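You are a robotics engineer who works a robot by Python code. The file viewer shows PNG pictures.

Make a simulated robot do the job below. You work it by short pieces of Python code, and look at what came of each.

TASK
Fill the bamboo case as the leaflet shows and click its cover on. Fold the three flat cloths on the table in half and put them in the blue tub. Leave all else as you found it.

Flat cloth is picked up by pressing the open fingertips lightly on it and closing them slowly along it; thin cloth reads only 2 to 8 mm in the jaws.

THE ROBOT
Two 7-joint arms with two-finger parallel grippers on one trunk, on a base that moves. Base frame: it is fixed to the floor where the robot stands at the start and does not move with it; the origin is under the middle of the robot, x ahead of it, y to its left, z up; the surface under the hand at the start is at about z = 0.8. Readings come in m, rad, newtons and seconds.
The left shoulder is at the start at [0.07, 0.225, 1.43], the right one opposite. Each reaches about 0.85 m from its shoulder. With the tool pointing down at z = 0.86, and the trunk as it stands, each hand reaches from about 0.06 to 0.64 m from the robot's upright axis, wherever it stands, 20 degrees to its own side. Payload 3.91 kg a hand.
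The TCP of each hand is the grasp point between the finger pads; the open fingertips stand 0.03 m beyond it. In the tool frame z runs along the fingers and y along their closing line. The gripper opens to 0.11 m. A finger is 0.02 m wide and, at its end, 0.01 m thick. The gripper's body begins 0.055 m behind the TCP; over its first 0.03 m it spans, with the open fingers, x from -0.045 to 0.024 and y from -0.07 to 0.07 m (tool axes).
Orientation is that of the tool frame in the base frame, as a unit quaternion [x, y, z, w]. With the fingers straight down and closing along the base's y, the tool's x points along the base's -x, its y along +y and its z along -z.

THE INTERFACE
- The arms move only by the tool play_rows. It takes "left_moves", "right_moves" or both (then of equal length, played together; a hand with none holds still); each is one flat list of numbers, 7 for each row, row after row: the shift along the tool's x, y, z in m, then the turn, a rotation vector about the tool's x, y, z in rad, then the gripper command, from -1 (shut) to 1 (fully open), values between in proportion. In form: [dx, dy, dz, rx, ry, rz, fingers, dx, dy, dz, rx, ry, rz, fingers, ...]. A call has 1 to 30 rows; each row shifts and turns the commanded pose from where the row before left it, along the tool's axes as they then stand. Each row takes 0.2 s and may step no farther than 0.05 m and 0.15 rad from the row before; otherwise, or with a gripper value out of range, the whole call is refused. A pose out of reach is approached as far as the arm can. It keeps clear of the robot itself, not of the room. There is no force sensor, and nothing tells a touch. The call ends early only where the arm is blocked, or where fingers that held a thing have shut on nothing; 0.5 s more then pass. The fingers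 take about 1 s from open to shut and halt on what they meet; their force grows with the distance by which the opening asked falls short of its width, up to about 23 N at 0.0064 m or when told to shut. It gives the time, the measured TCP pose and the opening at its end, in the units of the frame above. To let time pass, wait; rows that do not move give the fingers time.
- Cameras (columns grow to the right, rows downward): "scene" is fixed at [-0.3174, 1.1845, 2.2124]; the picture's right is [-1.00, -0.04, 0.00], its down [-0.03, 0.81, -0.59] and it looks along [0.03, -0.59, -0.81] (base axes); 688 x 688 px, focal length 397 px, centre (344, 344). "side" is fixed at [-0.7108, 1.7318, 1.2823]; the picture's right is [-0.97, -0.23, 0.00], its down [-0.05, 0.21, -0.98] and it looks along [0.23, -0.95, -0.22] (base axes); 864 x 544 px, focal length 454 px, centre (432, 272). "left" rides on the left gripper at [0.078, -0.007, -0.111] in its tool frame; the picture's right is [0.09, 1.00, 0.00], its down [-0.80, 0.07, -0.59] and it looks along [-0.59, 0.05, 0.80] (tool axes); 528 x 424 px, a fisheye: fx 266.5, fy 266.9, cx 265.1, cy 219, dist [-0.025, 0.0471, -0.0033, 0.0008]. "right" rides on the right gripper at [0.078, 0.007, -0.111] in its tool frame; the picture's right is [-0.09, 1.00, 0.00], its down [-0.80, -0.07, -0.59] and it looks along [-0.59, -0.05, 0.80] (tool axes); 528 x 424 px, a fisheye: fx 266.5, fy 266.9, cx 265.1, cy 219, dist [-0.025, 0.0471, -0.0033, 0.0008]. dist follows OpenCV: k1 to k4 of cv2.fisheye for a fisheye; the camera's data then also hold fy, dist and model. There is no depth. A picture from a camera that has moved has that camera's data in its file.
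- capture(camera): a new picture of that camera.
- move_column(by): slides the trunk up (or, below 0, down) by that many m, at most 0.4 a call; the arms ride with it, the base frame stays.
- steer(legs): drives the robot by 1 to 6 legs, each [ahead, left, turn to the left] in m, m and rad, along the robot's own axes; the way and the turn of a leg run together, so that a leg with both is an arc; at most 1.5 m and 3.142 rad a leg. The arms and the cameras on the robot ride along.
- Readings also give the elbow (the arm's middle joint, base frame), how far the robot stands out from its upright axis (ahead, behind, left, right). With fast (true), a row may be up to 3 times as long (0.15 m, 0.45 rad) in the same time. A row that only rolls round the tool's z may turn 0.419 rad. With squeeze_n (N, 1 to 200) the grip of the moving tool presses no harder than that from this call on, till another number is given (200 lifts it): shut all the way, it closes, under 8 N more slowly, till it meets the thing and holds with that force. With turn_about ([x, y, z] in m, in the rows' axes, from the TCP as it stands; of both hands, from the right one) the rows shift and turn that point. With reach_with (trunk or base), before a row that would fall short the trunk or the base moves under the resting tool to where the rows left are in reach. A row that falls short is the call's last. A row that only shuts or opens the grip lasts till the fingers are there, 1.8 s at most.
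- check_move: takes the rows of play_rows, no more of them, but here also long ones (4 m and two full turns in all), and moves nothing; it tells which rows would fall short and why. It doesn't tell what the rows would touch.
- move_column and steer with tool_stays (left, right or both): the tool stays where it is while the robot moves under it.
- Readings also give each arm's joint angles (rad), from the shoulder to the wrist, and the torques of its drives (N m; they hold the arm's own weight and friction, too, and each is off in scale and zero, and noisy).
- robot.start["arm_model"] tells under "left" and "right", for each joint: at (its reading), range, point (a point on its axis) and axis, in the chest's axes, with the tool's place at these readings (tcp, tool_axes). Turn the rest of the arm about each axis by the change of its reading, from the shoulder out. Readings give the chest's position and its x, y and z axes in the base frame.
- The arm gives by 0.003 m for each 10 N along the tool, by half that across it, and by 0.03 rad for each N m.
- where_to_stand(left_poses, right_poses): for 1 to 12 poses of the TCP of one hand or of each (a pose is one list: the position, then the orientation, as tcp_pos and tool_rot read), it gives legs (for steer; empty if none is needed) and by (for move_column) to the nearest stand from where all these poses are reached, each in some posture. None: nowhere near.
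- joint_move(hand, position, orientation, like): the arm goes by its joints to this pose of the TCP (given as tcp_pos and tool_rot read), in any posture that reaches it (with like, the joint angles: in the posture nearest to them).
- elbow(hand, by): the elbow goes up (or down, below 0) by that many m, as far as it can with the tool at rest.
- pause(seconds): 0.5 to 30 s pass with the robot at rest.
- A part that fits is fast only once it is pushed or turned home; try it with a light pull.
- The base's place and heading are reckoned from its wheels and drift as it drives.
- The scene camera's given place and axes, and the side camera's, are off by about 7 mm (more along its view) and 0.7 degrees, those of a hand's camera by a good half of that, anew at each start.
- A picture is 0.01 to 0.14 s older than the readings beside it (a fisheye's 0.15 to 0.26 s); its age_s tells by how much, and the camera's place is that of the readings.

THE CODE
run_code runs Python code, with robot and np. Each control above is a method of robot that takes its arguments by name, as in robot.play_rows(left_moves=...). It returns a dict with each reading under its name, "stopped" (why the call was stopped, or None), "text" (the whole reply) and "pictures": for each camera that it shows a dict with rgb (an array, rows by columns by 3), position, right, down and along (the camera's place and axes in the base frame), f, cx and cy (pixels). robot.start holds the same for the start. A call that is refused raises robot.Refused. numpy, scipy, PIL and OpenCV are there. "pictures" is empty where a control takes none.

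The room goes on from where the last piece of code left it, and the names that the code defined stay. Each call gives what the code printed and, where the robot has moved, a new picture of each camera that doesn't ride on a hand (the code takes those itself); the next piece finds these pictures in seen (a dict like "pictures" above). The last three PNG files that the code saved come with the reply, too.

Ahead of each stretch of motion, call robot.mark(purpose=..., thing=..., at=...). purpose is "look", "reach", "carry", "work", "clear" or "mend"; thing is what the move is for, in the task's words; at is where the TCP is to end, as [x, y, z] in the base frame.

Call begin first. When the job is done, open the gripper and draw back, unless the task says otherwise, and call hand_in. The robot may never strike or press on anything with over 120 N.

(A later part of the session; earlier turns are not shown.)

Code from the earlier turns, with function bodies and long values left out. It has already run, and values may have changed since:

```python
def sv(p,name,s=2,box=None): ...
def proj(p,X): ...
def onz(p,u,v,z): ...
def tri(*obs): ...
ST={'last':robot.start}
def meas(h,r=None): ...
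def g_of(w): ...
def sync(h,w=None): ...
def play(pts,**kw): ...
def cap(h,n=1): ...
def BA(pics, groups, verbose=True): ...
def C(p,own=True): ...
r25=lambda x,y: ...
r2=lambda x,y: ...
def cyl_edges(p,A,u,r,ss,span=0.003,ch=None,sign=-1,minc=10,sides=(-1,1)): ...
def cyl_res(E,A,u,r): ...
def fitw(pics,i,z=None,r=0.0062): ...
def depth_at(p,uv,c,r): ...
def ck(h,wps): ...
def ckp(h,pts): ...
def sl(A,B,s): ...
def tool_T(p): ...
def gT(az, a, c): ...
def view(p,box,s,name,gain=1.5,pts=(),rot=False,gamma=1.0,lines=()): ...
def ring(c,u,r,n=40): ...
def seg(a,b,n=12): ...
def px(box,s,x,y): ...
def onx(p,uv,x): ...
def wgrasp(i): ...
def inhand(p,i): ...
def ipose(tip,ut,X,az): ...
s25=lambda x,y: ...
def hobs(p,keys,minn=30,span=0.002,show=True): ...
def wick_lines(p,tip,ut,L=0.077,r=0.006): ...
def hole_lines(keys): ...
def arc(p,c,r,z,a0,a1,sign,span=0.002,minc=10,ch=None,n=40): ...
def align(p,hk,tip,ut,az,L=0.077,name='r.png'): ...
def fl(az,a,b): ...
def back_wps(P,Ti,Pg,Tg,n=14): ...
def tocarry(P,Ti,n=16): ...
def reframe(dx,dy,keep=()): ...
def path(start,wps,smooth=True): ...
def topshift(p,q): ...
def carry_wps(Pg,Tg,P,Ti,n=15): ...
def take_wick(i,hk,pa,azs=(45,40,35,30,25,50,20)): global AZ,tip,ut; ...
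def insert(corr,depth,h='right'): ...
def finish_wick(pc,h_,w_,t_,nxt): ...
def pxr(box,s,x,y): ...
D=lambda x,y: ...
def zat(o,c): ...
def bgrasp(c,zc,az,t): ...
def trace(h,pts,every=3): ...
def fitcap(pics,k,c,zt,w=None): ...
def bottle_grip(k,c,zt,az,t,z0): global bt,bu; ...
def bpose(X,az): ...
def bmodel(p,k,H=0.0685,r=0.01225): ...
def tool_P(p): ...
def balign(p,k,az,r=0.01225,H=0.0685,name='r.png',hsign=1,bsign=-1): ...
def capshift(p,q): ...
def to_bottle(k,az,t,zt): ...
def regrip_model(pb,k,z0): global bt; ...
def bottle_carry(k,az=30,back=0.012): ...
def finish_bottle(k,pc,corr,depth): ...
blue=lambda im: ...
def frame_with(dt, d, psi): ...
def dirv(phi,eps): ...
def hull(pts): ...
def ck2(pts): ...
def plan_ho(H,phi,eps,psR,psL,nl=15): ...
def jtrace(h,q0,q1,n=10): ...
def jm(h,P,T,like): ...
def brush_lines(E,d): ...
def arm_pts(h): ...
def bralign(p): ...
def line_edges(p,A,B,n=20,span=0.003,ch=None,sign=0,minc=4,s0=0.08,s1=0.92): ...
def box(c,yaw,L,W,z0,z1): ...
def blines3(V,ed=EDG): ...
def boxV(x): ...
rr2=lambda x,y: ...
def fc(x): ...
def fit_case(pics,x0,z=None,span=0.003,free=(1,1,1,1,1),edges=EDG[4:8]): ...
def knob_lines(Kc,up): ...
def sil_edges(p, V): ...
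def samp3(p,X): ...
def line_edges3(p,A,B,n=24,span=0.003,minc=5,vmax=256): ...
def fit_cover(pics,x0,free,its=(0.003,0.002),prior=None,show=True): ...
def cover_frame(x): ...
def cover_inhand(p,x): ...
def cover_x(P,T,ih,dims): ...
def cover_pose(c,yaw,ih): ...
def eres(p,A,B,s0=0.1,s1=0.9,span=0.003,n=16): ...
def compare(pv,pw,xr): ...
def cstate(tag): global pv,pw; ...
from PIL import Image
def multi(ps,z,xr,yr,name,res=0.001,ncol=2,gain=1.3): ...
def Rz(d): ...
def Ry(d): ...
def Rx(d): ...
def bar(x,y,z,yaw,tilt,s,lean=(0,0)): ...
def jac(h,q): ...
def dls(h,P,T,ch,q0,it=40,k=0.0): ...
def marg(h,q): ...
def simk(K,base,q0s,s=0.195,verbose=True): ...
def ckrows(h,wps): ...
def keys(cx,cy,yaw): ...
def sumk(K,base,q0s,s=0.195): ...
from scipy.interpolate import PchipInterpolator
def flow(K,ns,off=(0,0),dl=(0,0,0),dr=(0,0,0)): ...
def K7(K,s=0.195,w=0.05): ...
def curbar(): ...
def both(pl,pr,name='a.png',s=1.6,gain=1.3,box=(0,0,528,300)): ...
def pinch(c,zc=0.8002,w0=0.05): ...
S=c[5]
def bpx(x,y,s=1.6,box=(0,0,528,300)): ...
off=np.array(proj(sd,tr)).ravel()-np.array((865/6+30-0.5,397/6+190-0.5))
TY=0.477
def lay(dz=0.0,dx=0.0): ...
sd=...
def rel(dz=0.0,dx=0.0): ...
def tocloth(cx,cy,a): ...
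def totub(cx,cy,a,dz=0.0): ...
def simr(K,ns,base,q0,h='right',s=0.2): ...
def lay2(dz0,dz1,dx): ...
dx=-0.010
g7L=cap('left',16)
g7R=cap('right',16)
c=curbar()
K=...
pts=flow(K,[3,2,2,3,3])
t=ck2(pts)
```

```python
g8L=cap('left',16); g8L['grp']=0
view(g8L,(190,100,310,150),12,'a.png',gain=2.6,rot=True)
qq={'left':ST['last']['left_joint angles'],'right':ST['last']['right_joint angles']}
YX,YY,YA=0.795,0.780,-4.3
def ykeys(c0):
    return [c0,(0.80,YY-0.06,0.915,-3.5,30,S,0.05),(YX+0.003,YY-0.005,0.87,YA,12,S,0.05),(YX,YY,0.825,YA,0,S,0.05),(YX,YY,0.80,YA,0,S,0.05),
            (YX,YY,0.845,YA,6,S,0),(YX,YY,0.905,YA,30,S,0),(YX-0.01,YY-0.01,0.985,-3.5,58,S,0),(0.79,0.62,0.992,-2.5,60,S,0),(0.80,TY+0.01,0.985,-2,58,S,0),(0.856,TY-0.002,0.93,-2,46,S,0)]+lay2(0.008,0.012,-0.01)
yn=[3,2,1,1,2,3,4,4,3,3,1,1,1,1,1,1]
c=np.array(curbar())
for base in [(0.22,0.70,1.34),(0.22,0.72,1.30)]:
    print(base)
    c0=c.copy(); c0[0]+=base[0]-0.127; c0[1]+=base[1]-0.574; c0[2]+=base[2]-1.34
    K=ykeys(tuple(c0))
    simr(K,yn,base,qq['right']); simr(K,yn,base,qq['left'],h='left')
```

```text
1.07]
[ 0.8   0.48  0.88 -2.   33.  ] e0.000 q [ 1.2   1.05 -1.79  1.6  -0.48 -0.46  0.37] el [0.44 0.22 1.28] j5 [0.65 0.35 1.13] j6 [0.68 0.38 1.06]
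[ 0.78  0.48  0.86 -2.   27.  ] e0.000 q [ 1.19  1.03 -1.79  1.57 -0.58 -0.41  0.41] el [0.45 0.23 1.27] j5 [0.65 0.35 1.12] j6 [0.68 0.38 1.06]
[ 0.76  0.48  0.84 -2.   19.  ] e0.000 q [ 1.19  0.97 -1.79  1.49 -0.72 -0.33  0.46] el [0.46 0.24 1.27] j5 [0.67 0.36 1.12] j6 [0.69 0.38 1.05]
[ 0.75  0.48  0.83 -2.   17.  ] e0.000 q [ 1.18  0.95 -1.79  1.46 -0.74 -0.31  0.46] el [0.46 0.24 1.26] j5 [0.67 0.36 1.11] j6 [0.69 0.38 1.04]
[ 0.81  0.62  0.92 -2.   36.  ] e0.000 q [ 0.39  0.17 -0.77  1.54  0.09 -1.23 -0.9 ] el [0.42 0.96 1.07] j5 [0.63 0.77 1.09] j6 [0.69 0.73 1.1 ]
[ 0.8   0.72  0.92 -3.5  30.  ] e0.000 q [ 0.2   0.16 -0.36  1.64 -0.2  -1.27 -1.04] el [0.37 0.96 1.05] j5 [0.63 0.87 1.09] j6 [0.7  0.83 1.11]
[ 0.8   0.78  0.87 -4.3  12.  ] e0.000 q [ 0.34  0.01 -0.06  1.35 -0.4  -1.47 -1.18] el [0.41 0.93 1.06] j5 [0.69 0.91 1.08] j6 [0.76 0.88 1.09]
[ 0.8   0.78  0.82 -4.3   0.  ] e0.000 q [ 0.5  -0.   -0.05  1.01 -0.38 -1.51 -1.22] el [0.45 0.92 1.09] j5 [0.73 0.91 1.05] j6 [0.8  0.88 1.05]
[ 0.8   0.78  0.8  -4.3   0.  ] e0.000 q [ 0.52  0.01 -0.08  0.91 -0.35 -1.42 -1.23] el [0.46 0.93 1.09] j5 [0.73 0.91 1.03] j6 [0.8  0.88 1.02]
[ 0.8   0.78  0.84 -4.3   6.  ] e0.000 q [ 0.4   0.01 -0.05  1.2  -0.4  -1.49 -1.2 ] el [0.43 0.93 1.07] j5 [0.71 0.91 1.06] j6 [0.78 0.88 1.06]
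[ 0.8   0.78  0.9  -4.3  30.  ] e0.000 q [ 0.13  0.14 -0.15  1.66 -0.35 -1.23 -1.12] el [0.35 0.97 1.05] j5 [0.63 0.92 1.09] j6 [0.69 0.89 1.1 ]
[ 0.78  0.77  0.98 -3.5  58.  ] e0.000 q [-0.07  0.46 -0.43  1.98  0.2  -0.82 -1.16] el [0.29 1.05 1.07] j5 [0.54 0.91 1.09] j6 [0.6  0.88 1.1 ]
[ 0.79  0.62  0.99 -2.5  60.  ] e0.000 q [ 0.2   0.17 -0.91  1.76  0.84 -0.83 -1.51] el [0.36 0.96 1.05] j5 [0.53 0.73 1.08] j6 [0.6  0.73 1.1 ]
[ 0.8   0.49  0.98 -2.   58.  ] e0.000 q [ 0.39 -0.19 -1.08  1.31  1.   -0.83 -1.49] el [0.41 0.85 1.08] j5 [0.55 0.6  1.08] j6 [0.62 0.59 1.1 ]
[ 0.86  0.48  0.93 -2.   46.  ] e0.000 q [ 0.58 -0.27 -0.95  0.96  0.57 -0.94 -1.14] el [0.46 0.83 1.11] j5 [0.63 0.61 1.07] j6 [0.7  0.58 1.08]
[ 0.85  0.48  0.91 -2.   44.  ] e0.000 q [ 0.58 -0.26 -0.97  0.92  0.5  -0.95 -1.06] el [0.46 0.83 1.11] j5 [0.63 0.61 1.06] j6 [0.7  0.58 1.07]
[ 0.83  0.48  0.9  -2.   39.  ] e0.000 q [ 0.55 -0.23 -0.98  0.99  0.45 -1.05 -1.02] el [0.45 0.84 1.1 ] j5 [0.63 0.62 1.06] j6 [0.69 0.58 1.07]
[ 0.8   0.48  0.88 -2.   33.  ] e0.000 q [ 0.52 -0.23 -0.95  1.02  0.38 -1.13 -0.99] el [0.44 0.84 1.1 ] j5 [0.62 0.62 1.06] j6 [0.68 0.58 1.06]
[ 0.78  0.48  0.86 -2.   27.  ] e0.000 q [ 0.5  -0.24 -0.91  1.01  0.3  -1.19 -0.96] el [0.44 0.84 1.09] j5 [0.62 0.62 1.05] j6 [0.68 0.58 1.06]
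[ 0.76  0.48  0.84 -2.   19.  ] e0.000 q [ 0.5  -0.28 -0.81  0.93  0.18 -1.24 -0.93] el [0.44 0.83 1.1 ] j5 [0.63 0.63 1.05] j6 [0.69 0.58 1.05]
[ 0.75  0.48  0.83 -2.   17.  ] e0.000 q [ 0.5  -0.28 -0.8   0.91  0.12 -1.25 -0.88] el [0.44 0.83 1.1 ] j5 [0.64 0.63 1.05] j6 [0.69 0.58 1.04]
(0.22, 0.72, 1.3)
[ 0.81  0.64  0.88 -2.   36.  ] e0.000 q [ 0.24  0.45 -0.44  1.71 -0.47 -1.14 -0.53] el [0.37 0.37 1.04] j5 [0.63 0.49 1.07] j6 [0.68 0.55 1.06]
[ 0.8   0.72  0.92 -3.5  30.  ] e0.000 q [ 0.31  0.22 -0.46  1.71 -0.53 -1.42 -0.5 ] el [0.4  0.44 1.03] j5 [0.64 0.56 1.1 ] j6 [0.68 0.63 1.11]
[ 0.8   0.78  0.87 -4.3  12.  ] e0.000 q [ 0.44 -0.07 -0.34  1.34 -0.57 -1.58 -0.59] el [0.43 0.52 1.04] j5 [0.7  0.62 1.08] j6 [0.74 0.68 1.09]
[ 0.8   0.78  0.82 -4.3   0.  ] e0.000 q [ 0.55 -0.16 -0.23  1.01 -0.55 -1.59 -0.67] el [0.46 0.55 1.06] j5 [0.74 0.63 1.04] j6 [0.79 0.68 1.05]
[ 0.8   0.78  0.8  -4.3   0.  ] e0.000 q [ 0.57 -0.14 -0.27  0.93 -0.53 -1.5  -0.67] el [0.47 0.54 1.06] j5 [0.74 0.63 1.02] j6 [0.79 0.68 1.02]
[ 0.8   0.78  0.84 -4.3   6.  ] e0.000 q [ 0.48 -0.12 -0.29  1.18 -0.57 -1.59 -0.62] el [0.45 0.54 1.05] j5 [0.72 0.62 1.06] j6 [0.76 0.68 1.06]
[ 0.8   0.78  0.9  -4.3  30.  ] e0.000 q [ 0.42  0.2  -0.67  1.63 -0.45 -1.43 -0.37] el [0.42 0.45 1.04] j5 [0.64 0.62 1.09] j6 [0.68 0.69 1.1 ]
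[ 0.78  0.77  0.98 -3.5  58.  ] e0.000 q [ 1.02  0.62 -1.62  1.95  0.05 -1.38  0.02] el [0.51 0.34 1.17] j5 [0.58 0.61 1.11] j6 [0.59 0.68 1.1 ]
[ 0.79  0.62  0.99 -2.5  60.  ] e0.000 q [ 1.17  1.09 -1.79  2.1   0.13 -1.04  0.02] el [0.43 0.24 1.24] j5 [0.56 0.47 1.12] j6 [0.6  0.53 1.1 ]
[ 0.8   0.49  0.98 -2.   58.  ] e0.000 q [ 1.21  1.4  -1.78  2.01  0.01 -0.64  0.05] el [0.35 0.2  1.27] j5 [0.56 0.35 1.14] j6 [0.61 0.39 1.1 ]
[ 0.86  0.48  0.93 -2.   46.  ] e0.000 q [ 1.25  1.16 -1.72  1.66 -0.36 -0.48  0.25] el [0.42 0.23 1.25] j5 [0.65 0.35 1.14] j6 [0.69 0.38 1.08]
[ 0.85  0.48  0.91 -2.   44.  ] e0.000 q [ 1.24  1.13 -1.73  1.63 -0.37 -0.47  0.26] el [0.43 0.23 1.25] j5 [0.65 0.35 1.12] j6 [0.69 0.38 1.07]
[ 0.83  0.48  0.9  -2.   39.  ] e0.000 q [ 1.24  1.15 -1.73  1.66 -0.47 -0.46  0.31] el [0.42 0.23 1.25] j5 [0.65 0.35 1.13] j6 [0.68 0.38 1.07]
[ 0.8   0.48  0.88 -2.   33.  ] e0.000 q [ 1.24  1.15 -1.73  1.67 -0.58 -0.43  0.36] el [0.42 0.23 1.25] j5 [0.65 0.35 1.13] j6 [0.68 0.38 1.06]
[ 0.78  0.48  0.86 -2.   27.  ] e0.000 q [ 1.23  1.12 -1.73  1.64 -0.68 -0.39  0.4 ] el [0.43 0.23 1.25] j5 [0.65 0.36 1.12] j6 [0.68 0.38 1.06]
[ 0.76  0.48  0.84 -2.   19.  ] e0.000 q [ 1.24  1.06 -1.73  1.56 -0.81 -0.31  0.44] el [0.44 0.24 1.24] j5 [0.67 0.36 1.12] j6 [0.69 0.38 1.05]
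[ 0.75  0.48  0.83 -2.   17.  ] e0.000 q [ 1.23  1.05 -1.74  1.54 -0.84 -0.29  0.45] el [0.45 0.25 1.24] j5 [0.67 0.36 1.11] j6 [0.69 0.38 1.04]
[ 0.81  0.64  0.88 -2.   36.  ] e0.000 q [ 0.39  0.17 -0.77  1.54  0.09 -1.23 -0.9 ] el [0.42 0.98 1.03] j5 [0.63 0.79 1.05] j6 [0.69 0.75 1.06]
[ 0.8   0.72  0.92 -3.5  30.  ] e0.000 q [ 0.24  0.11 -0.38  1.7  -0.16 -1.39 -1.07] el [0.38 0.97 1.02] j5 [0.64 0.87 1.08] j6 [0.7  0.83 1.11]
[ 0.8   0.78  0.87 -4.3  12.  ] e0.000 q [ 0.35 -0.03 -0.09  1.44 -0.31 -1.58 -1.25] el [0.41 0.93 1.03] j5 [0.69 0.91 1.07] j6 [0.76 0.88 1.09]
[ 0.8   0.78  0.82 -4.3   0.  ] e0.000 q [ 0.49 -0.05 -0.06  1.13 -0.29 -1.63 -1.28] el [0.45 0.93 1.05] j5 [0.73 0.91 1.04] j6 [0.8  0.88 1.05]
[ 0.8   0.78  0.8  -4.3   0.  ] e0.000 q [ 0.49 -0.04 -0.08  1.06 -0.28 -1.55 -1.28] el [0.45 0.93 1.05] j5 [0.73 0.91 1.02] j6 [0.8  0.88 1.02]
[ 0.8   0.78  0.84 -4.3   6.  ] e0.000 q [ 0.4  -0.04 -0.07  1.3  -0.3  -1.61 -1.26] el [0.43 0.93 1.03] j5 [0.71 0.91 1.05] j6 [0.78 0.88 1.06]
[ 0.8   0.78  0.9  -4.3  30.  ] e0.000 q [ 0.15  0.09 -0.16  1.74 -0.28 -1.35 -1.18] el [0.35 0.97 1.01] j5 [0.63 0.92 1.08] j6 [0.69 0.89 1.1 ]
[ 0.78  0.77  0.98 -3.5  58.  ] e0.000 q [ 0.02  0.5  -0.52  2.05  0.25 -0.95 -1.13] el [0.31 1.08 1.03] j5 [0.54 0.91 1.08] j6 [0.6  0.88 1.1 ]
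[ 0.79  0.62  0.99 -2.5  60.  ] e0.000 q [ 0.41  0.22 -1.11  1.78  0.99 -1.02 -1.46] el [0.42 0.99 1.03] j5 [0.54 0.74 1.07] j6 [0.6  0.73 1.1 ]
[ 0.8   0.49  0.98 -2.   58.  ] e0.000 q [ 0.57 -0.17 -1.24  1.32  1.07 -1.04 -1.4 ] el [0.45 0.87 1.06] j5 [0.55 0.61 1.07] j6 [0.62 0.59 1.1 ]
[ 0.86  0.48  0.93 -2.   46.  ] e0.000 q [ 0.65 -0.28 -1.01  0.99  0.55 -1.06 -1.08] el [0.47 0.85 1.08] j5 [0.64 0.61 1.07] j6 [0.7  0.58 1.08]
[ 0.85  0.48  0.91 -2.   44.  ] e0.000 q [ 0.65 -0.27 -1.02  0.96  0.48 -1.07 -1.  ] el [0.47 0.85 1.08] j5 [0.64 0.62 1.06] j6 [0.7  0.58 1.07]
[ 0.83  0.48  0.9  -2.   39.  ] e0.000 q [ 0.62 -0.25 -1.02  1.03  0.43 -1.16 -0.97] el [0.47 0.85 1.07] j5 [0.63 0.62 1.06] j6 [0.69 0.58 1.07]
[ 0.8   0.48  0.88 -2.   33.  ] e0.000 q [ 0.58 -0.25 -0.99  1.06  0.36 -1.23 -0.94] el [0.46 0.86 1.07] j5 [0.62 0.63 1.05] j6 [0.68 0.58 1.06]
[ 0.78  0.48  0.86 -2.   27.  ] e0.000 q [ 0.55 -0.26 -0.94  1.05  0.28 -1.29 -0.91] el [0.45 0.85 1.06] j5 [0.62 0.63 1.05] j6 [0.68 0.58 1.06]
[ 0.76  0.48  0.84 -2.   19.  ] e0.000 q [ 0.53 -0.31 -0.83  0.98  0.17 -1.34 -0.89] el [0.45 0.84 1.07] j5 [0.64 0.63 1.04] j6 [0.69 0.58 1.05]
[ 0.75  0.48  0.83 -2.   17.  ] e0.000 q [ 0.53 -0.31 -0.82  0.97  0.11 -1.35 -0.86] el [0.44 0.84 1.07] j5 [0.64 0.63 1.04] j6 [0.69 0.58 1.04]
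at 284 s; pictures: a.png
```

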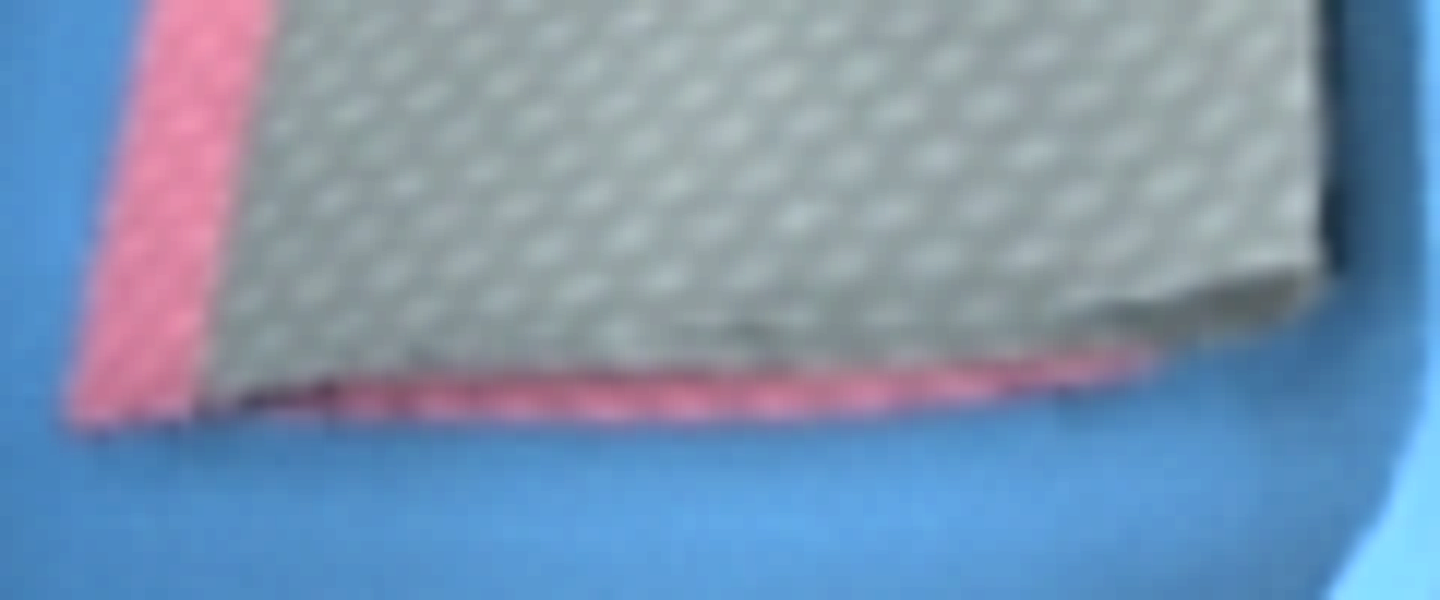

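```python
sc=robot.capture(camera='scene')['pictures']['scene']
sv(sc,'a.png',s=7,box=(100,500,260,620))
osc=np.array([0.0,-0.022,0])
for uv in [(197,587),(196,593),(198,582)]: print('leg',np.round(onz(sc,*uv,0.0),3))
print('base rim',np.round(onz(sc,205,495,0.28),3),np.round(onz(sc,262,541,0.2),3))
print('orange',tri((sd,410/2+off[0],925/2+off[1]),(sc,383/2,903/2)))
def ykeys(c0):
    return [c0,(0.80,YY-0.06,0.915,-3.5,30,S,0.05),(YX+0.003,YY-0.005,0.865,YA,12,S,0.05),(YX,YY,0.825,YA,0,S,0.05),(YX,YY,0.80,YA,0,S,0.05),
            (YX,YY,0.845,YA,6,S,0),(YX+0.015,YY,0.905,YA,30,S,0),(0.83,YY-0.02,0.988,-3,61,S,0)]
yn=[3,2,1,1,2,3,4]
base=(0.225,0.70,1.34)
c0=c.copy(); c0[0]+=base[0]-0.127; c0[1]+=base[1]-0.574
K=ykeys(tuple(c0))
q2={h:simr(K,yn,base,qq[h],h=h) for h in ('right','left')}
p_=flow(K,yn,off=(base[0]-0.127,base[1]-0.574)); print(len(p_['left']),ck2(p_))
K2=[(0.83,YY-0.02-0.22,0.988,-3,61,S,0),(0.84,TY+0.003,0.98,-2,58,S,0),(0.856,TY-0.002,0.93,-2,46,S,0)]+lay2(0.008,0.012,-0.01)[1::2]
for h in ('right','left'): simr(K2,[3,3,2,2,2],(0.225,0.48,1.34),q2[h],h=h)
```

```text
leg [0.391 1.027 0.   ]
leg [0.389 1.052 0.   ]
leg [0.391 1.007 0.   ]
base rim [0.36  0.678 0.28 ] [0.075 0.849 0.2  ]
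orange (array([0.5279, 0.431 , 0.1702]), [array([ 0.4, -0.1]), array([-0.3,  0.2])])
[ 0.82  0.62  0.92 -2.   36.  ] e0.000 q [ 0.24  0.45 -0.44  1.71 -0.47 -1.14 -0.53] el [0.38 0.35 1.08] j5 [0.64 0.47 1.11] j6 [0.69 0.53 1.1 ]
[ 0.8   0.72  0.92 -3.5  30.  ] e0.000 q [ 0.34  0.28 -0.62  1.64 -0.37 -1.33 -0.49] el [0.41 0.4  1.07] j5 [0.64 0.57 1.1 ] j6 [0.68 0.63 1.11]
[ 0.8   0.78  0.86 -4.3  12.  ] e0.000 q [ 0.45 -0.04 -0.46  1.22 -0.46 -1.45 -0.58] el [0.44 0.5  1.08] j5 [0.7  0.62 1.08] j6 [0.74 0.68 1.08]
[ 0.8   0.78  0.82 -4.3   0.  ] e0.000 q [ 0.58 -0.16 -0.33  0.86 -0.47 -1.45 -0.67] el [0.47 0.53 1.1 ] j5 [0.74 0.63 1.05] j6 [0.79 0.68 1.05]
[ 0.8   0.78  0.8  -4.3   0.  ] e0.000 q [ 0.61 -0.15 -0.37  0.76 -0.44 -1.36 -0.67] el [0.48 0.53 1.11] j5 [0.74 0.63 1.04] j6 [0.79 0.68 1.02]
[ 0.8   0.78  0.84 -4.3   6.  ] e0.000 q [ 0.5  -0.11 -0.4   1.06 -0.49 -1.46 -0.6 ] el [0.45 0.51 1.09] j5 [0.72 0.62 1.07] j6 [0.76 0.68 1.06]
[ 0.81  0.78  0.9  -4.3  30.  ] e0.000 q [ 0.47  0.19 -0.81  1.48 -0.31 -1.33 -0.39] el [0.44 0.43 1.08] j5 [0.65 0.62 1.1 ] j6 [0.69 0.69 1.1 ]
[ 0.83  0.76  0.99 -3.   61.  ] e0.000 q [ 1.01  0.51 -1.72  1.72  0.38 -1.24 -0.2 ] el [0.52 0.35 1.19] j5 [0.6  0.6  1.09] j6 [0.63 0.67 1.09]
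[ 0.82  0.62  0.92 -2.   36.  ] e0.000 q [ 0.39  0.17 -0.77  1.54  0.09 -1.23 -0.9 ] el [0.42 0.96 1.07] j5 [0.63 0.77 1.09] j6 [0.69 0.73 1.1 ]
[ 0.8   0.72  0.92 -3.5  30.  ] e0.000 q [ 0.19  0.16 -0.36  1.66 -0.2  -1.28 -1.04] el [0.37 0.97 1.05] j5 [0.63 0.87 1.09] j6 [0.7  0.83 1.11]
[ 0.8   0.78  0.86 -4.3  12.  ] e0.000 q [ 0.32  0.02 -0.07  1.36 -0.4  -1.46 -1.18] el [0.41 0.93 1.06] j5 [0.69 0.91 1.07] j6 [0.76 0.88 1.08]
[ 0.8   0.78  0.82 -4.3   0.  ] e0.000 q [ 0.48 -0.   -0.05  1.04 -0.38 -1.51 -1.22] el [0.45 0.92 1.08] j5 [0.73 0.91 1.05] j6 [0.8  0.88 1.05]
[ 0.8   0.78  0.8  -4.3   0.  ] e0.000 q [ 0.49  0.01 -0.08  0.95 -0.36 -1.43 -1.22] el [0.46 0.93 1.09] j5 [0.73 0.91 1.03] j6 [0.8  0.88 1.02]
[ 0.8   0.78  0.84 -4.3   6.  ] e0.000 q [ 0.39  0.   -0.05  1.22 -0.4  -1.5  -1.2 ] el [0.43 0.93 1.07] j5 [0.71 0.91 1.06] j6 [0.78 0.88 1.06]
[ 0.81  0.78  0.9  -4.3  30.  ] e0.000 q [ 0.16  0.14 -0.15  1.63 -0.34 -1.22 -1.12] el [0.36 0.96 1.05] j5 [0.64 0.92 1.09] j6 [0.71 0.89 1.1 ]
[ 0.83  0.76  0.99 -3.   61.  ] e0.000 q [ 0.05  0.41 -0.49  1.85  0.24 -0.76 -1.17] el [0.33 1.04 1.06] j5 [0.57 0.89 1.08] j6 [0.64 0.87 1.09]
20 every row is in reach
[ 0.83  0.54  0.99 -3.   61.  ] e0.000 q [ 1.01  0.51 -1.72  1.72  0.38 -1.24 -0.2 ] el [0.52 0.13 1.19] j5 [0.6  0.38 1.09] j6 [0.63 0.45 1.09]
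[ 0.84  0.48  0.98 -2.   58.  ] e0.000 q [ 0.9   0.69 -1.53  1.77  0.19 -1.1  -0.18] el [0.49 0.08 1.19] j5 [0.61 0.32 1.1 ] j6 [0.65 0.39 1.1 ]
[ 0.86  0.48  0.93 -2.   46.  ] e0.000 q [ 0.73  0.58 -1.19  1.59 -0.27 -1.03 -0.07] el [0.48 0.11 1.15] j5 [0.66 0.32 1.11] j6 [0.69 0.38 1.08]
[ 0.83  0.48  0.9  -2.   39.  ] e0.000 q [ 0.64  0.55 -1.09  1.58 -0.42 -1.04 -0.02] el [0.46 0.11 1.13] j5 [0.66 0.32 1.1 ] j6 [0.68 0.38 1.07]
[ 0.78  0.48  0.86 -2.   27.  ] e0.000 q [ 0.51  0.47 -0.88  1.53 -0.75 -1.09  0.07] el [0.44 0.13 1.11] j5 [0.66 0.31 1.09] j6 [0.68 0.38 1.06]
[ 0.75  0.48  0.83 -2.   17.  ] e0.000 q [ 0.47  0.35 -0.73  1.4  -0.98 -1.12  0.11] el [0.44 0.16 1.09] j5 [0.68 0.31 1.07] j6 [0.69 0.38 1.04]
[ 0.83  0.54  0.99 -3.   61.  ] e0.000 q [ 0.05  0.41 -0.49  1.85  0.24 -0.76 -1.17] el [0.33 0.82 1.06] j5 [0.57 0.67 1.08] j6 [0.64 0.65 1.09]
[ 0.84  0.48  0.98 -2.   58.  ] e0.000 q [ 0.17  0.29 -0.65  1.75  0.43 -0.85 -1.28] el [0.36 0.78 1.06] j5 [0.59 0.61 1.08] j6 [0.66 0.59 1.1 ]
[ 0.86  0.48  0.93 -2.   46.  ] e0.000 q [ 0.24  0.17 -0.55  1.56  0.23 -0.98 -1.24] el [0.38 0.75 1.06] j5 [0.63 0.6  1.07] j6 [0.7  0.58 1.08]
[ 0.83  0.48  0.9  -2.   39.  ] e0.000 q [ 0.19  0.15 -0.52  1.57  0.19 -1.05 -1.23] el [0.37 0.74 1.05] j5 [0.62 0.6  1.06] j6 [0.69 0.58 1.07]
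[ 0.78  0.48  0.86 -2.   27.  ] e0.000 q [ 0.14  0.11 -0.46  1.57  0.11 -1.21 -1.24] el [0.35 0.73 1.05] j5 [0.61 0.61 1.05] j6 [0.68 0.58 1.06]
[ 0.75  0.48  0.83 -2.   17.  ] e0.000 q [ 0.14  0.04 -0.39  1.49  0.05 -1.33 -1.26] el [0.36 0.71 1.05] j5 [0.62 0.6  1.04] j6 [0.69 0.58 1.04]
at 284 s; pictures: scene, side, a.png
```

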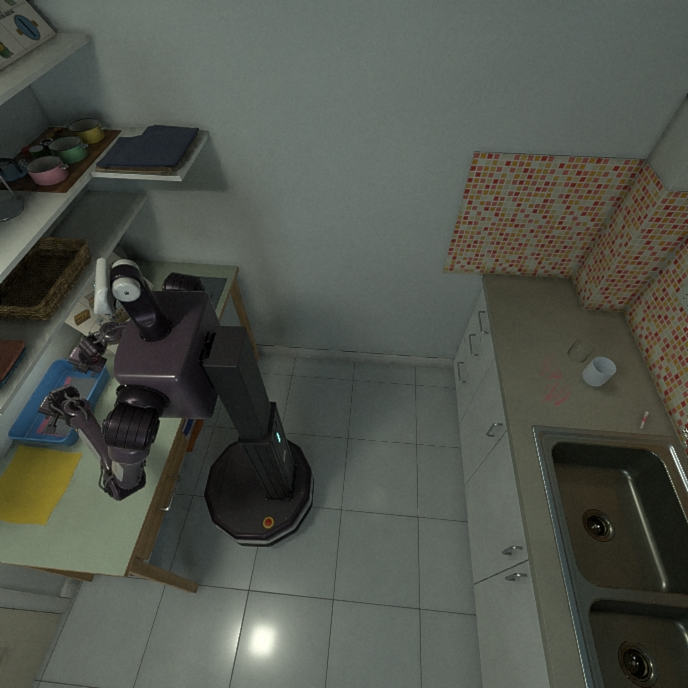

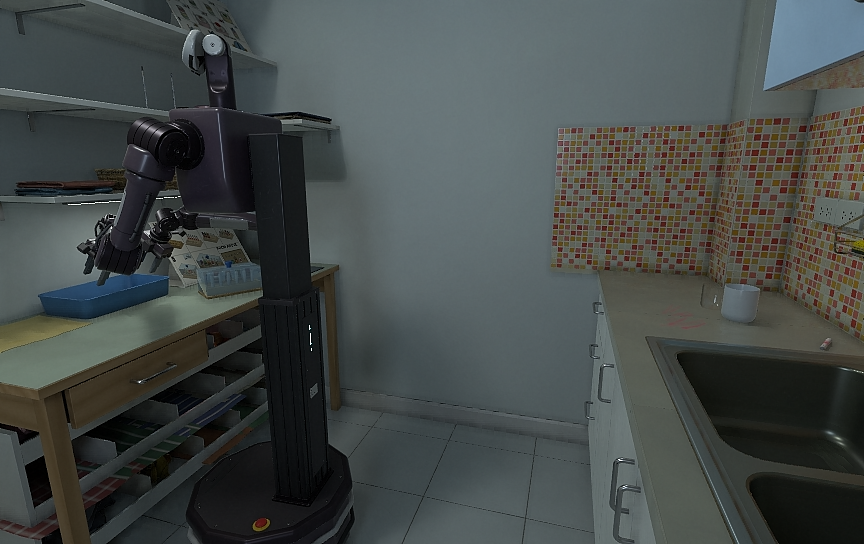

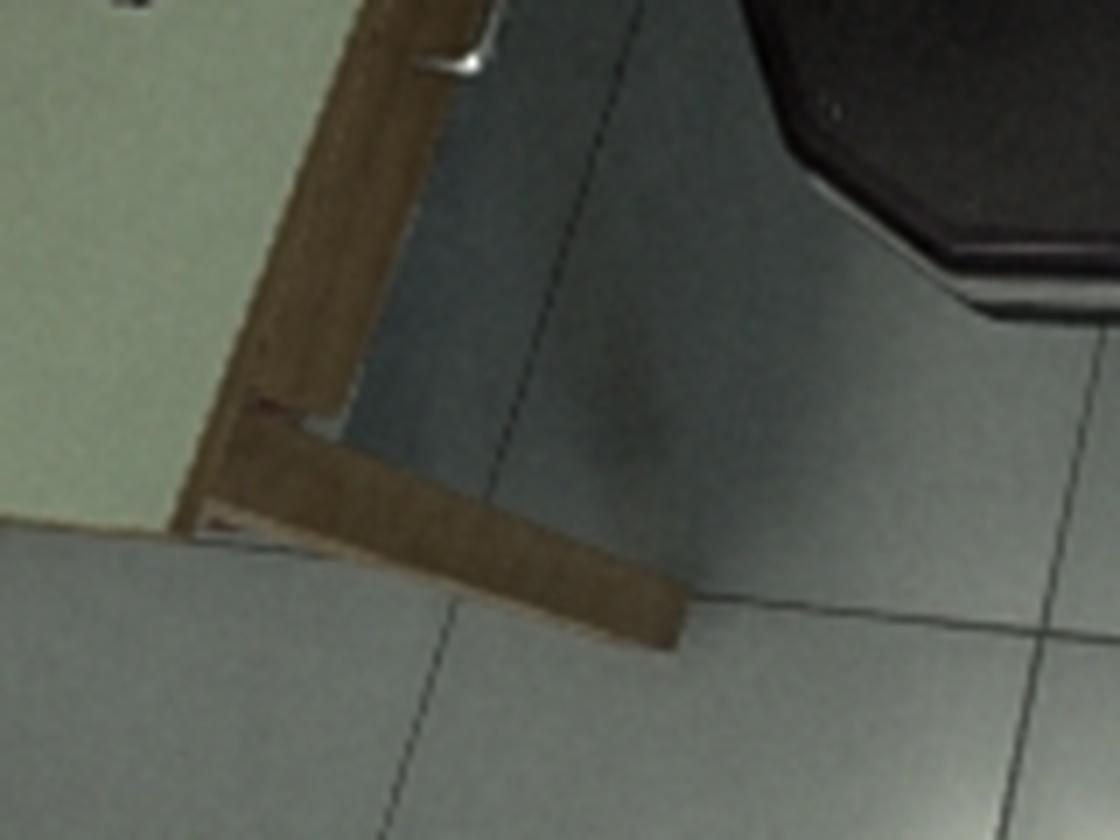

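```python
K=[(0.715,TY+0.02,0.92,-2,33,S,0.05)]+tocloth(0.509,0.793,-4.3)
ch=np.array([0.133,0.576,1.34]); Kk=np.array([k[:5] for k in K],float); t=np.r_[0,np.cumsum([5,5,3])]; f=PchipInterpolator(t,Kk,axis=0)
q=np.array([0.164,0.342,-0.309,1.74,-0.443,-1.216,-0.691])
for i in range(14):
    q,ep,er,pp=dls('right',*bar(*f(i),0.2)['right'],ch,q,it=8); print(i,np.round(q,2),np.round(pp[3],2))
print('lift with the turn done lower / other variants')
for K in ([(YX,YY,0.80,YA,0,S,0),(YX,YY,0.845,YA,6,S,0),(YX+0.015,YY,0.905,YA,30,S,0),(0.85,YY-0.03,0.988,-3,58,S,0)],
          [(YX,YY,0.80,YA,0,S,0),(YX,YY,0.845,YA,6,S,0),(YX-0.01,YY,0.905,YA,26,S,0),(0.74,YY-0.05,0.99,-3,48,S,0)]):
    simr(K,[2,3,4],(0.225,0.70,1.34),[0.61,-0.15,-0.37,0.76,-0.44,-1.36,-0.67])
```

```text
0 [ 0.19  0.34 -0.33  1.71 -0.44 -1.21 -0.7 ] [0.27 0.26 1.06]
1 [ 0.17  0.32 -0.38  1.76 -0.42 -1.27 -0.67] [0.27 0.26 1.06]
2 [ 0.16  0.3  -0.43  1.79 -0.4  -1.34 -0.65] [0.26 0.27 1.06]
3 [ 0.15  0.27 -0.48  1.81 -0.38 -1.41 -0.62] [0.26 0.28 1.05]
4 [ 0.15  0.23 -0.53  1.82 -0.36 -1.47 -0.59] [0.26 0.29 1.05]
5 [ 0.16  0.19 -0.59  1.81 -0.35 -1.53 -0.56] [0.26 0.3  1.05]
6 [ 0.16  0.13 -0.64  1.79 -0.33 -1.59 -0.53] [0.26 0.32 1.05]
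7 [ 0.17  0.07 -0.69  1.74 -0.31 -1.64 -0.5 ] [0.26 0.34 1.05]
8 [ 0.17 -0.   -0.74  1.67 -0.29 -1.67 -0.48] [0.27 0.36 1.05]
9 [ 0.17 -0.07 -0.77  1.59 -0.27 -1.67 -0.46] [0.27 0.38 1.05]
10 [ 0.17 -0.12 -0.78  1.51 -0.26 -1.67 -0.45] [0.26 0.4  1.05]
11 [ 0.18 -0.15 -0.79  1.45 -0.25 -1.65 -0.45] [0.26 0.41 1.05]
12 [ 0.18 -0.18 -0.79  1.38 -0.24 -1.63 -0.45] [0.27 0.42 1.05]
13 [ 0.18 -0.2  -0.79  1.32 -0.23 -1.59 -0.46] [0.27 0.42 1.06]
lift with the turn done lower / other variants
[ 0.8   0.78  0.8  -4.3   0.  ] e0.000 q [ 0.61 -0.15 -0.37  0.75 -0.45 -1.36 -0.67] el [0.48 0.53 1.11] j5 [0.74 0.63 1.04] j6 [0.79 0.68 1.02]
[ 0.8   0.78  0.84 -4.3   6.  ] e0.000 q [ 0.5  -0.11 -0.4   1.06 -0.5  -1.46 -0.59] el [0.45 0.51 1.09] j5 [0.72 0.62 1.07] j6 [0.76 0.68 1.06]
[ 0.81  0.78  0.9  -4.3  30.  ] e0.000 q [ 0.48  0.19 -0.81  1.48 -0.31 -1.33 -0.38] el [0.44 0.43 1.08] j5 [0.66 0.62 1.1 ] j6 [0.69 0.69 1.1 ]
[ 0.85  0.75  0.99 -3.   58.  ] e0.000 q [ 0.9   0.53 -1.5   1.68  0.22 -1.19 -0.23] el [0.51 0.34 1.17] j5 [0.62 0.59 1.11] j6 [0.66 0.66 1.1 ]
[ 0.8   0.78  0.8  -4.3   0.  ] e0.000 q [ 0.61 -0.15 -0.37  0.75 -0.45 -1.36 -0.67] el [0.48 0.53 1.11] j5 [0.74 0.63 1.04] j6 [0.79 0.68 1.02]
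[ 0.8   0.78  0.84 -4.3   6.  ] e0.000 q [ 0.5  -0.11 -0.4   1.06 -0.5  -1.46 -0.59] el [0.45 0.51 1.09] j5 [0.72 0.62 1.07] j6 [0.76 0.68 1.06]
[ 0.78  0.78  0.9  -4.3  26.  ] e0.000 q [ 0.4   0.16 -0.72  1.53 -0.38 -1.4  -0.39] el [0.43 0.44 1.07] j5 [0.65 0.62 1.1 ] j6 [0.68 0.69 1.1 ]
[ 0.74  0.73  0.99 -3.   48.  ] e0.000 q [ 0.69  0.69 -1.31  2.05 -0.07 -1.38 -0.1 ] el [0.45 0.3  1.16] j5 [0.55 0.57 1.14] j6 [0.57 0.64 1.14]
at 284 s; pictures: none, as the robot has not moved
```

```python
sds=[robot.capture(camera='side')['pictures']['side'] for i in range(4)]
sd=dict(sds[0]); sd['rgb']=np.mean([s_['rgb'].astype(float) for s_ in sds],0).astype(np.uint8)
from PIL import ImageDraw
box=(60,185,240,300); s_=8
im=Image.fromarray(np.clip(sd['rgb'][box[1]:box[3],box[0]:box[2]].astype(float)*1.9,0,255).astype(np.uint8)).resize(((box[2]-box[0])*s_,(box[3]-box[1])*s_),Image.BICUBIC)
d=ImageDraw.Draw(im)
def mkp(X,c,t=''):
    uv=np.array(proj(sd,np.array(X))).ravel()-off
    x,y=(uv[0]+0.5-box[0])*s_,(uv[1]+0.5-box[1])*s_
    d.ellipse([x-4,y-4,x+4,y+4],outline=c); d.text((x+6,y-5),t,fill=c)
A=arm_pts('right'); print(np.round(A,3))
for i in (3,4,5): mkp(A[i],'yellow',str(i+1))
for i in (4,5):
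    for dz in (0.05,0.07): mkp(A[i]+np.array([0,0,dz]),'cyan','+%.2f'%dz)
mkp(meas('right')[0]+0.03*meas('right')[1][:,2],'red','tip')
for y in (0.2,0.3,0.4,0.5,0.6,0.7,0.8,0.9):
    mkp((0.633+(y-0.2)*0.054,y,1.185),'lime','e%.1f'%y)
im.save('a.png')
```

```text
[[0.202 0.417 1.34 ]
 [0.202 0.347 1.34 ]
 [0.22  0.307 1.261]
 [0.28  0.22  1.078]
 [0.537 0.342 1.109]
 [0.584 0.399 1.103]
 [0.617 0.398 1.059]]
at 284 s; pictures: a.png
```

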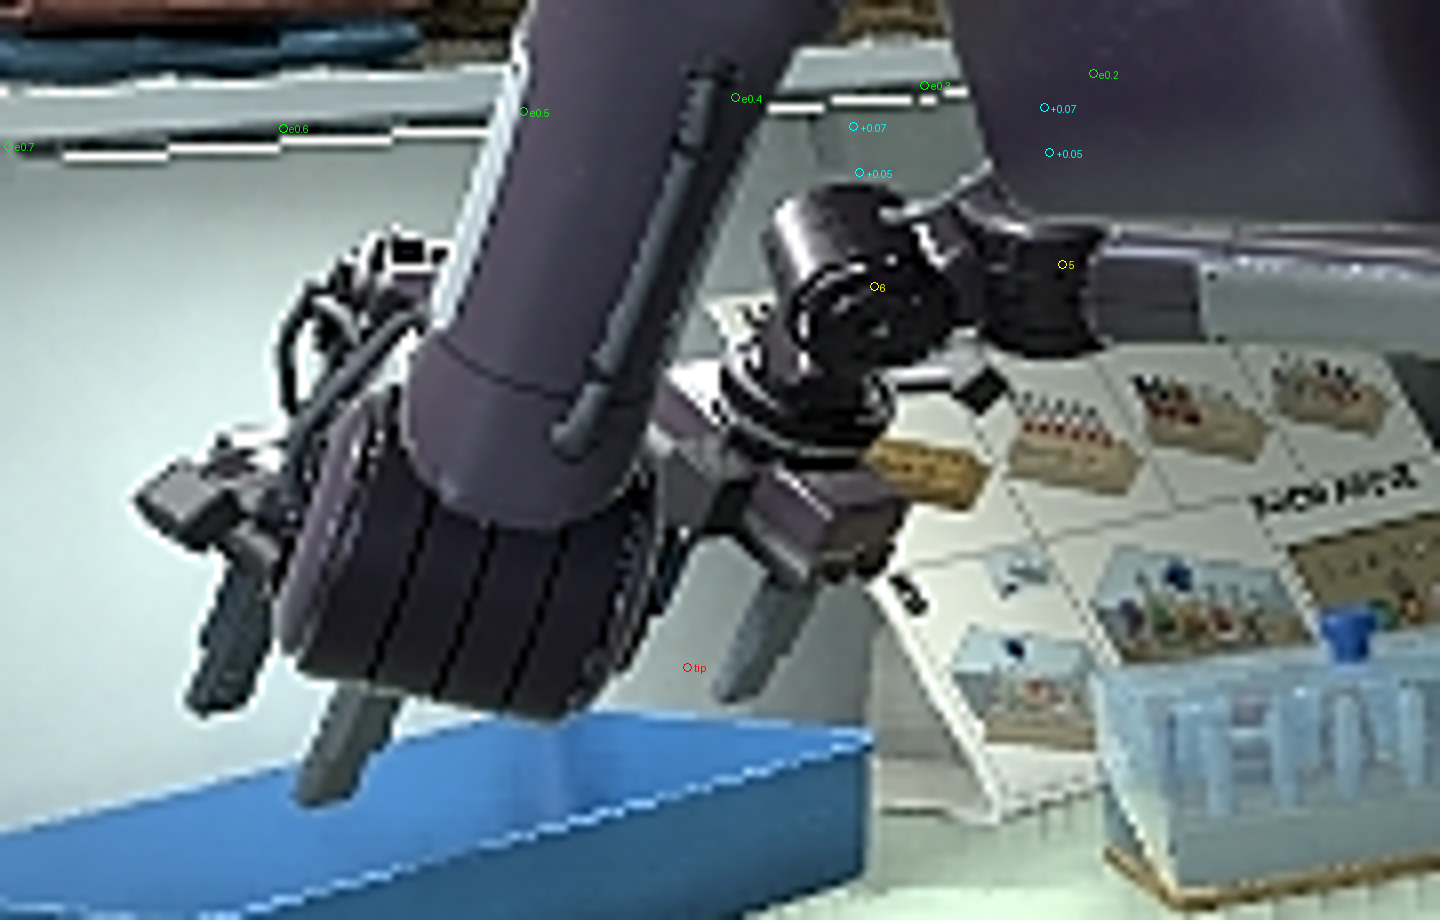

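```python
b0=np.array(ST['last']['robot x, y, heading']); b1=np.array([0.222,0.705,0.11])
def tocur(k,bn,bc):
    """key given in the world with the base at bn -> the same key relative to the base at bc"""
    dth=np.degrees(bc[2]-bn[2]); p=Rz(dth)[:2,:2]@(np.array(k[:2])-bn[:2])+bc[:2]
    return (p[0],p[1],k[2],k[3]+dth)+tuple(k[4:])
c0w=tocur(curbar(),b0,b1); print(np.round(c0w,3))
Kw=[c0w,(YX+0.008,YY-0.008,0.875,YA+1,17,S,0.05),(YX,YY,0.825,YA,0,S,0.05),(YX,YY,0.80,YA,0,S,0.05),(YX,YY,0.845,YA,6,S,0),(YX+0.015,YY,0.905,YA,30,S,0),(0.83,YY-0.02,0.988,-3,60,S,0)]
yn=[5,3,1,2,3,4]
Kc=[tocur(k,b1,b0) for k in Kw]
print(ck2(flow(Kc,yn)))
for h in ('right','left'): simr(Kc,yn,(b0[0],b0[1],1.34),qq[h],h=h)
```

```text
[ 0.82   0.688  0.925  3.844 36.     0.2    0.05 ]
every row is in reach
[ 0.72  0.5   0.92 -2.   36.  ] e0.000 q [ 0.24  0.45 -0.44  1.71 -0.47 -1.14 -0.53] el [0.28 0.23 1.08] j5 [0.54 0.34 1.11] j6 [0.59 0.4  1.1 ]
[ 0.71  0.58  0.88 -9.14 17.  ] e0.000 q [ 0.36  0.09 -0.41  1.4  -0.5  -1.43 -0.51] el [0.32 0.33 1.07] j5 [0.58 0.44 1.08] j6 [0.63 0.49 1.09]
[  0.7    0.59   0.82 -10.14   0.  ] e0.000 q [ 0.5  -0.08 -0.22  1.01 -0.54 -1.5  -0.63] el [0.36 0.38 1.09] j5 [0.63 0.44 1.05] j6 [0.69 0.49 1.05]
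[  0.7    0.59   0.8  -10.14   0.  ] e0.000 q [ 0.52 -0.06 -0.26  0.91 -0.51 -1.41 -0.63] el [0.36 0.37 1.09] j5 [0.63 0.44 1.03] j6 [0.69 0.49 1.02]
[  0.7    0.59   0.84 -10.14   6.  ] e0.000 q [ 0.42 -0.04 -0.28  1.19 -0.54 -1.5  -0.58] el [0.34 0.37 1.08] j5 [0.61 0.44 1.06] j6 [0.66 0.5  1.06]
[  0.72   0.59   0.9  -10.14  30.  ] e0.000 q [ 0.4   0.29 -0.7   1.57 -0.34 -1.34 -0.35] el [0.32 0.28 1.08] j5 [0.55 0.45 1.1 ] j6 [0.59 0.51 1.1 ]
[ 0.74  0.57  0.99 -8.84 60.  ] e0.000 q [ 0.99  0.66 -1.7   1.8   0.37 -1.27 -0.16] el [0.4  0.18 1.2 ] j5 [0.5  0.43 1.1 ] j6 [0.53 0.5  1.1 ]
[ 0.72  0.5   0.92 -2.   36.  ] e0.000 q [ 0.39  0.17 -0.77  1.54  0.09 -1.23 -0.9 ] el [0.32 0.84 1.07] j5 [0.54 0.65 1.09] j6 [0.59 0.6  1.1 ]
[ 0.71  0.58  0.88 -9.14 17.  ] e0.000 q [ 0.37  0.   -0.24  1.32 -0.34 -1.37 -1.15] el [0.32 0.8  1.07] j5 [0.6  0.73 1.08] j6 [0.66 0.69 1.09]
[  0.7    0.59   0.82 -10.14   0.  ] e0.000 q [ 0.59 -0.07 -0.17  0.86 -0.34 -1.46 -1.23] el [0.38 0.77 1.1 ] j5 [0.66 0.73 1.05] j6 [0.72 0.69 1.05]
[  0.7    0.59   0.8  -10.14   0.  ] e0.000 q [ 0.62 -0.07 -0.2   0.75 -0.32 -1.37 -1.23] el [0.39 0.78 1.11] j5 [0.66 0.73 1.04] j6 [0.72 0.69 1.02]
[  0.7    0.59   0.84 -10.14   6.  ] e0.000 q [ 0.49 -0.05 -0.18  1.08 -0.37 -1.46 -1.2 ] el [0.36 0.78 1.09] j5 [0.64 0.73 1.07] j6 [0.7  0.69 1.06]
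[  0.72   0.59   0.9  -10.14  30.  ] e0.000 q [ 0.26  0.1  -0.29  1.52 -0.32 -1.21 -1.12] el [0.29 0.83 1.06] j5 [0.57 0.75 1.09] j6 [0.63 0.71 1.1 ]
[ 0.74  0.57  0.99 -8.84 60.  ] e0.000 q [ 0.19  0.36 -0.62  1.76  0.21 -0.79 -1.14] el [0.27 0.89 1.06] j5 [0.5  0.73 1.08] j6 [0.56 0.7  1.1 ]
at 284 s; pictures: scene, side
```

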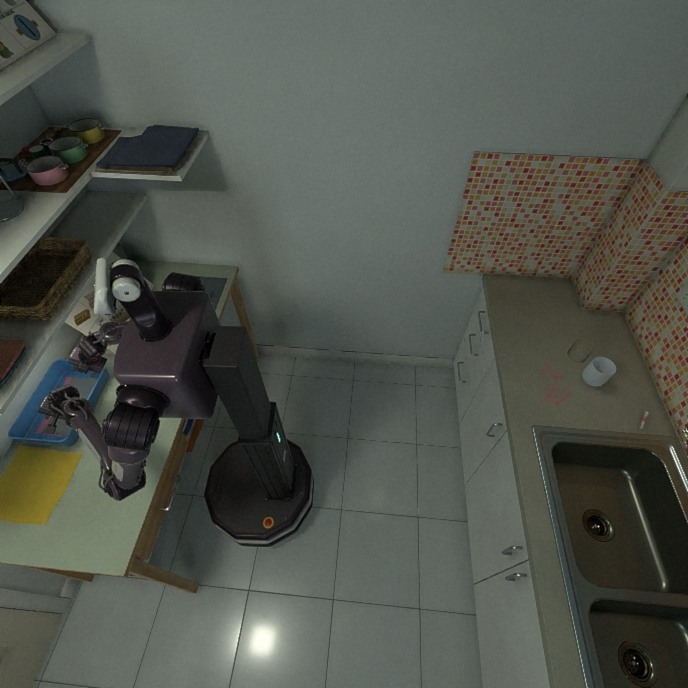

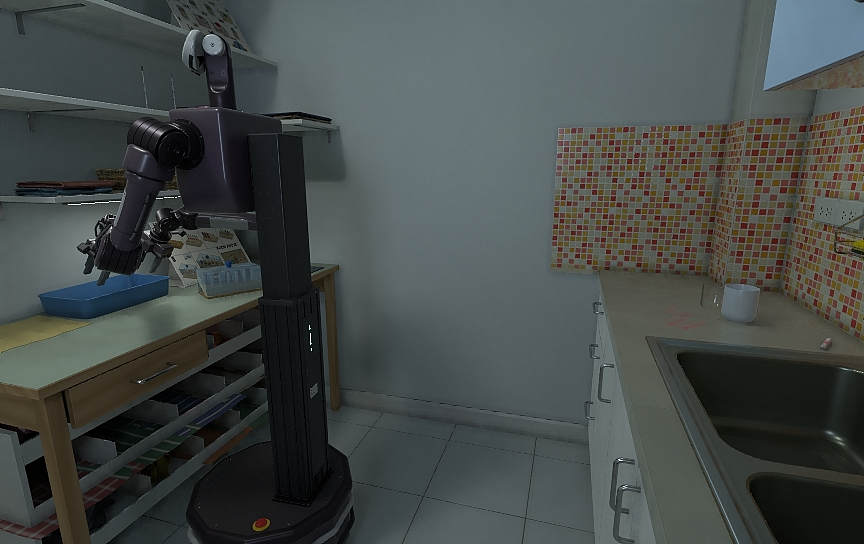

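```python
def leg(bc,bn):
    dth=bn[2]-bc[2]; v=Rz(-np.degrees(bc[2]+dth/2))[:2,:2]@(np.array(bn[:2])-bc[:2])
    return [float(v[0]),float(v[1]),float(dth)]
robot.mark(purpose='reach',thing='yellow cloth',at=[0.80,0.69,0.95])
r=robot.steer(legs=[leg(b0,b1)]); ST['last']=r; print(r['text'])
sync('left'); sync('right'); print(np.round(curbar(),4))
y1L=cap('left',4); y1L['grp']=0; y1R=cap('right',4); y1R['grp']=0
both(y1L,y1R)
multi([y1L,y1R],0.801,(0.62,0.98),(0.56,0.96),'c.png',res=0.00055)
multi([y1L,y1R],0.871,(0.62,0.98),(0.45,0.85),'b.png',res=0.00055)
```

```text
clock: 285.9
left_tcp_pos: [0.7978, 0.7889, 0.9499]
left_tool_rot: [0.649, 0.696, 0.225, 0.21]
left_width: 0.0502
left_joint angles: [0.387, 0.173, -0.782, 1.557, 0.096, -1.246, -0.904]
left_joint torques: [13.42, -2.72, 2.95, 9.03, 0.84, 0.43, 0.13]
left_elbow: [0.39, 0.989, 1.07]
right_tcp_pos: [0.812, 0.5904, 0.9495]
right_tool_rot: [0.696, -0.649, 0.21, -0.225]
right_width: 0.0505
right_joint angles: [0.216, 0.466, -0.426, 1.751, -0.468, -1.145, -0.517]
right_joint torques: [9.62, 2.14, 5.68, 10.04, 0.96, 0.38, -0.03]
right_elbow: [0.413, 0.372, 1.079]
trunk travel left (down, up): [-0.836, 0.104]
robot x, y, heading: [0.224, 0.7032, 0.116]
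stands out: [0.62, 0.26, 0.34, 0.43]
chest position: [0.2317, 0.7053, 1.3403]
chest axes: [[0.9932, 0.1165, -0.0039], [-0.1165, 0.9932, 0.0004], [0.0039, 0.0001, 1.0]]
[ 0.8224  0.6909  0.9254  4.0918 35.8439  0.199   0.05  ]
at 286 s; pictures: scene, side, a.png, c.png, b.png
```

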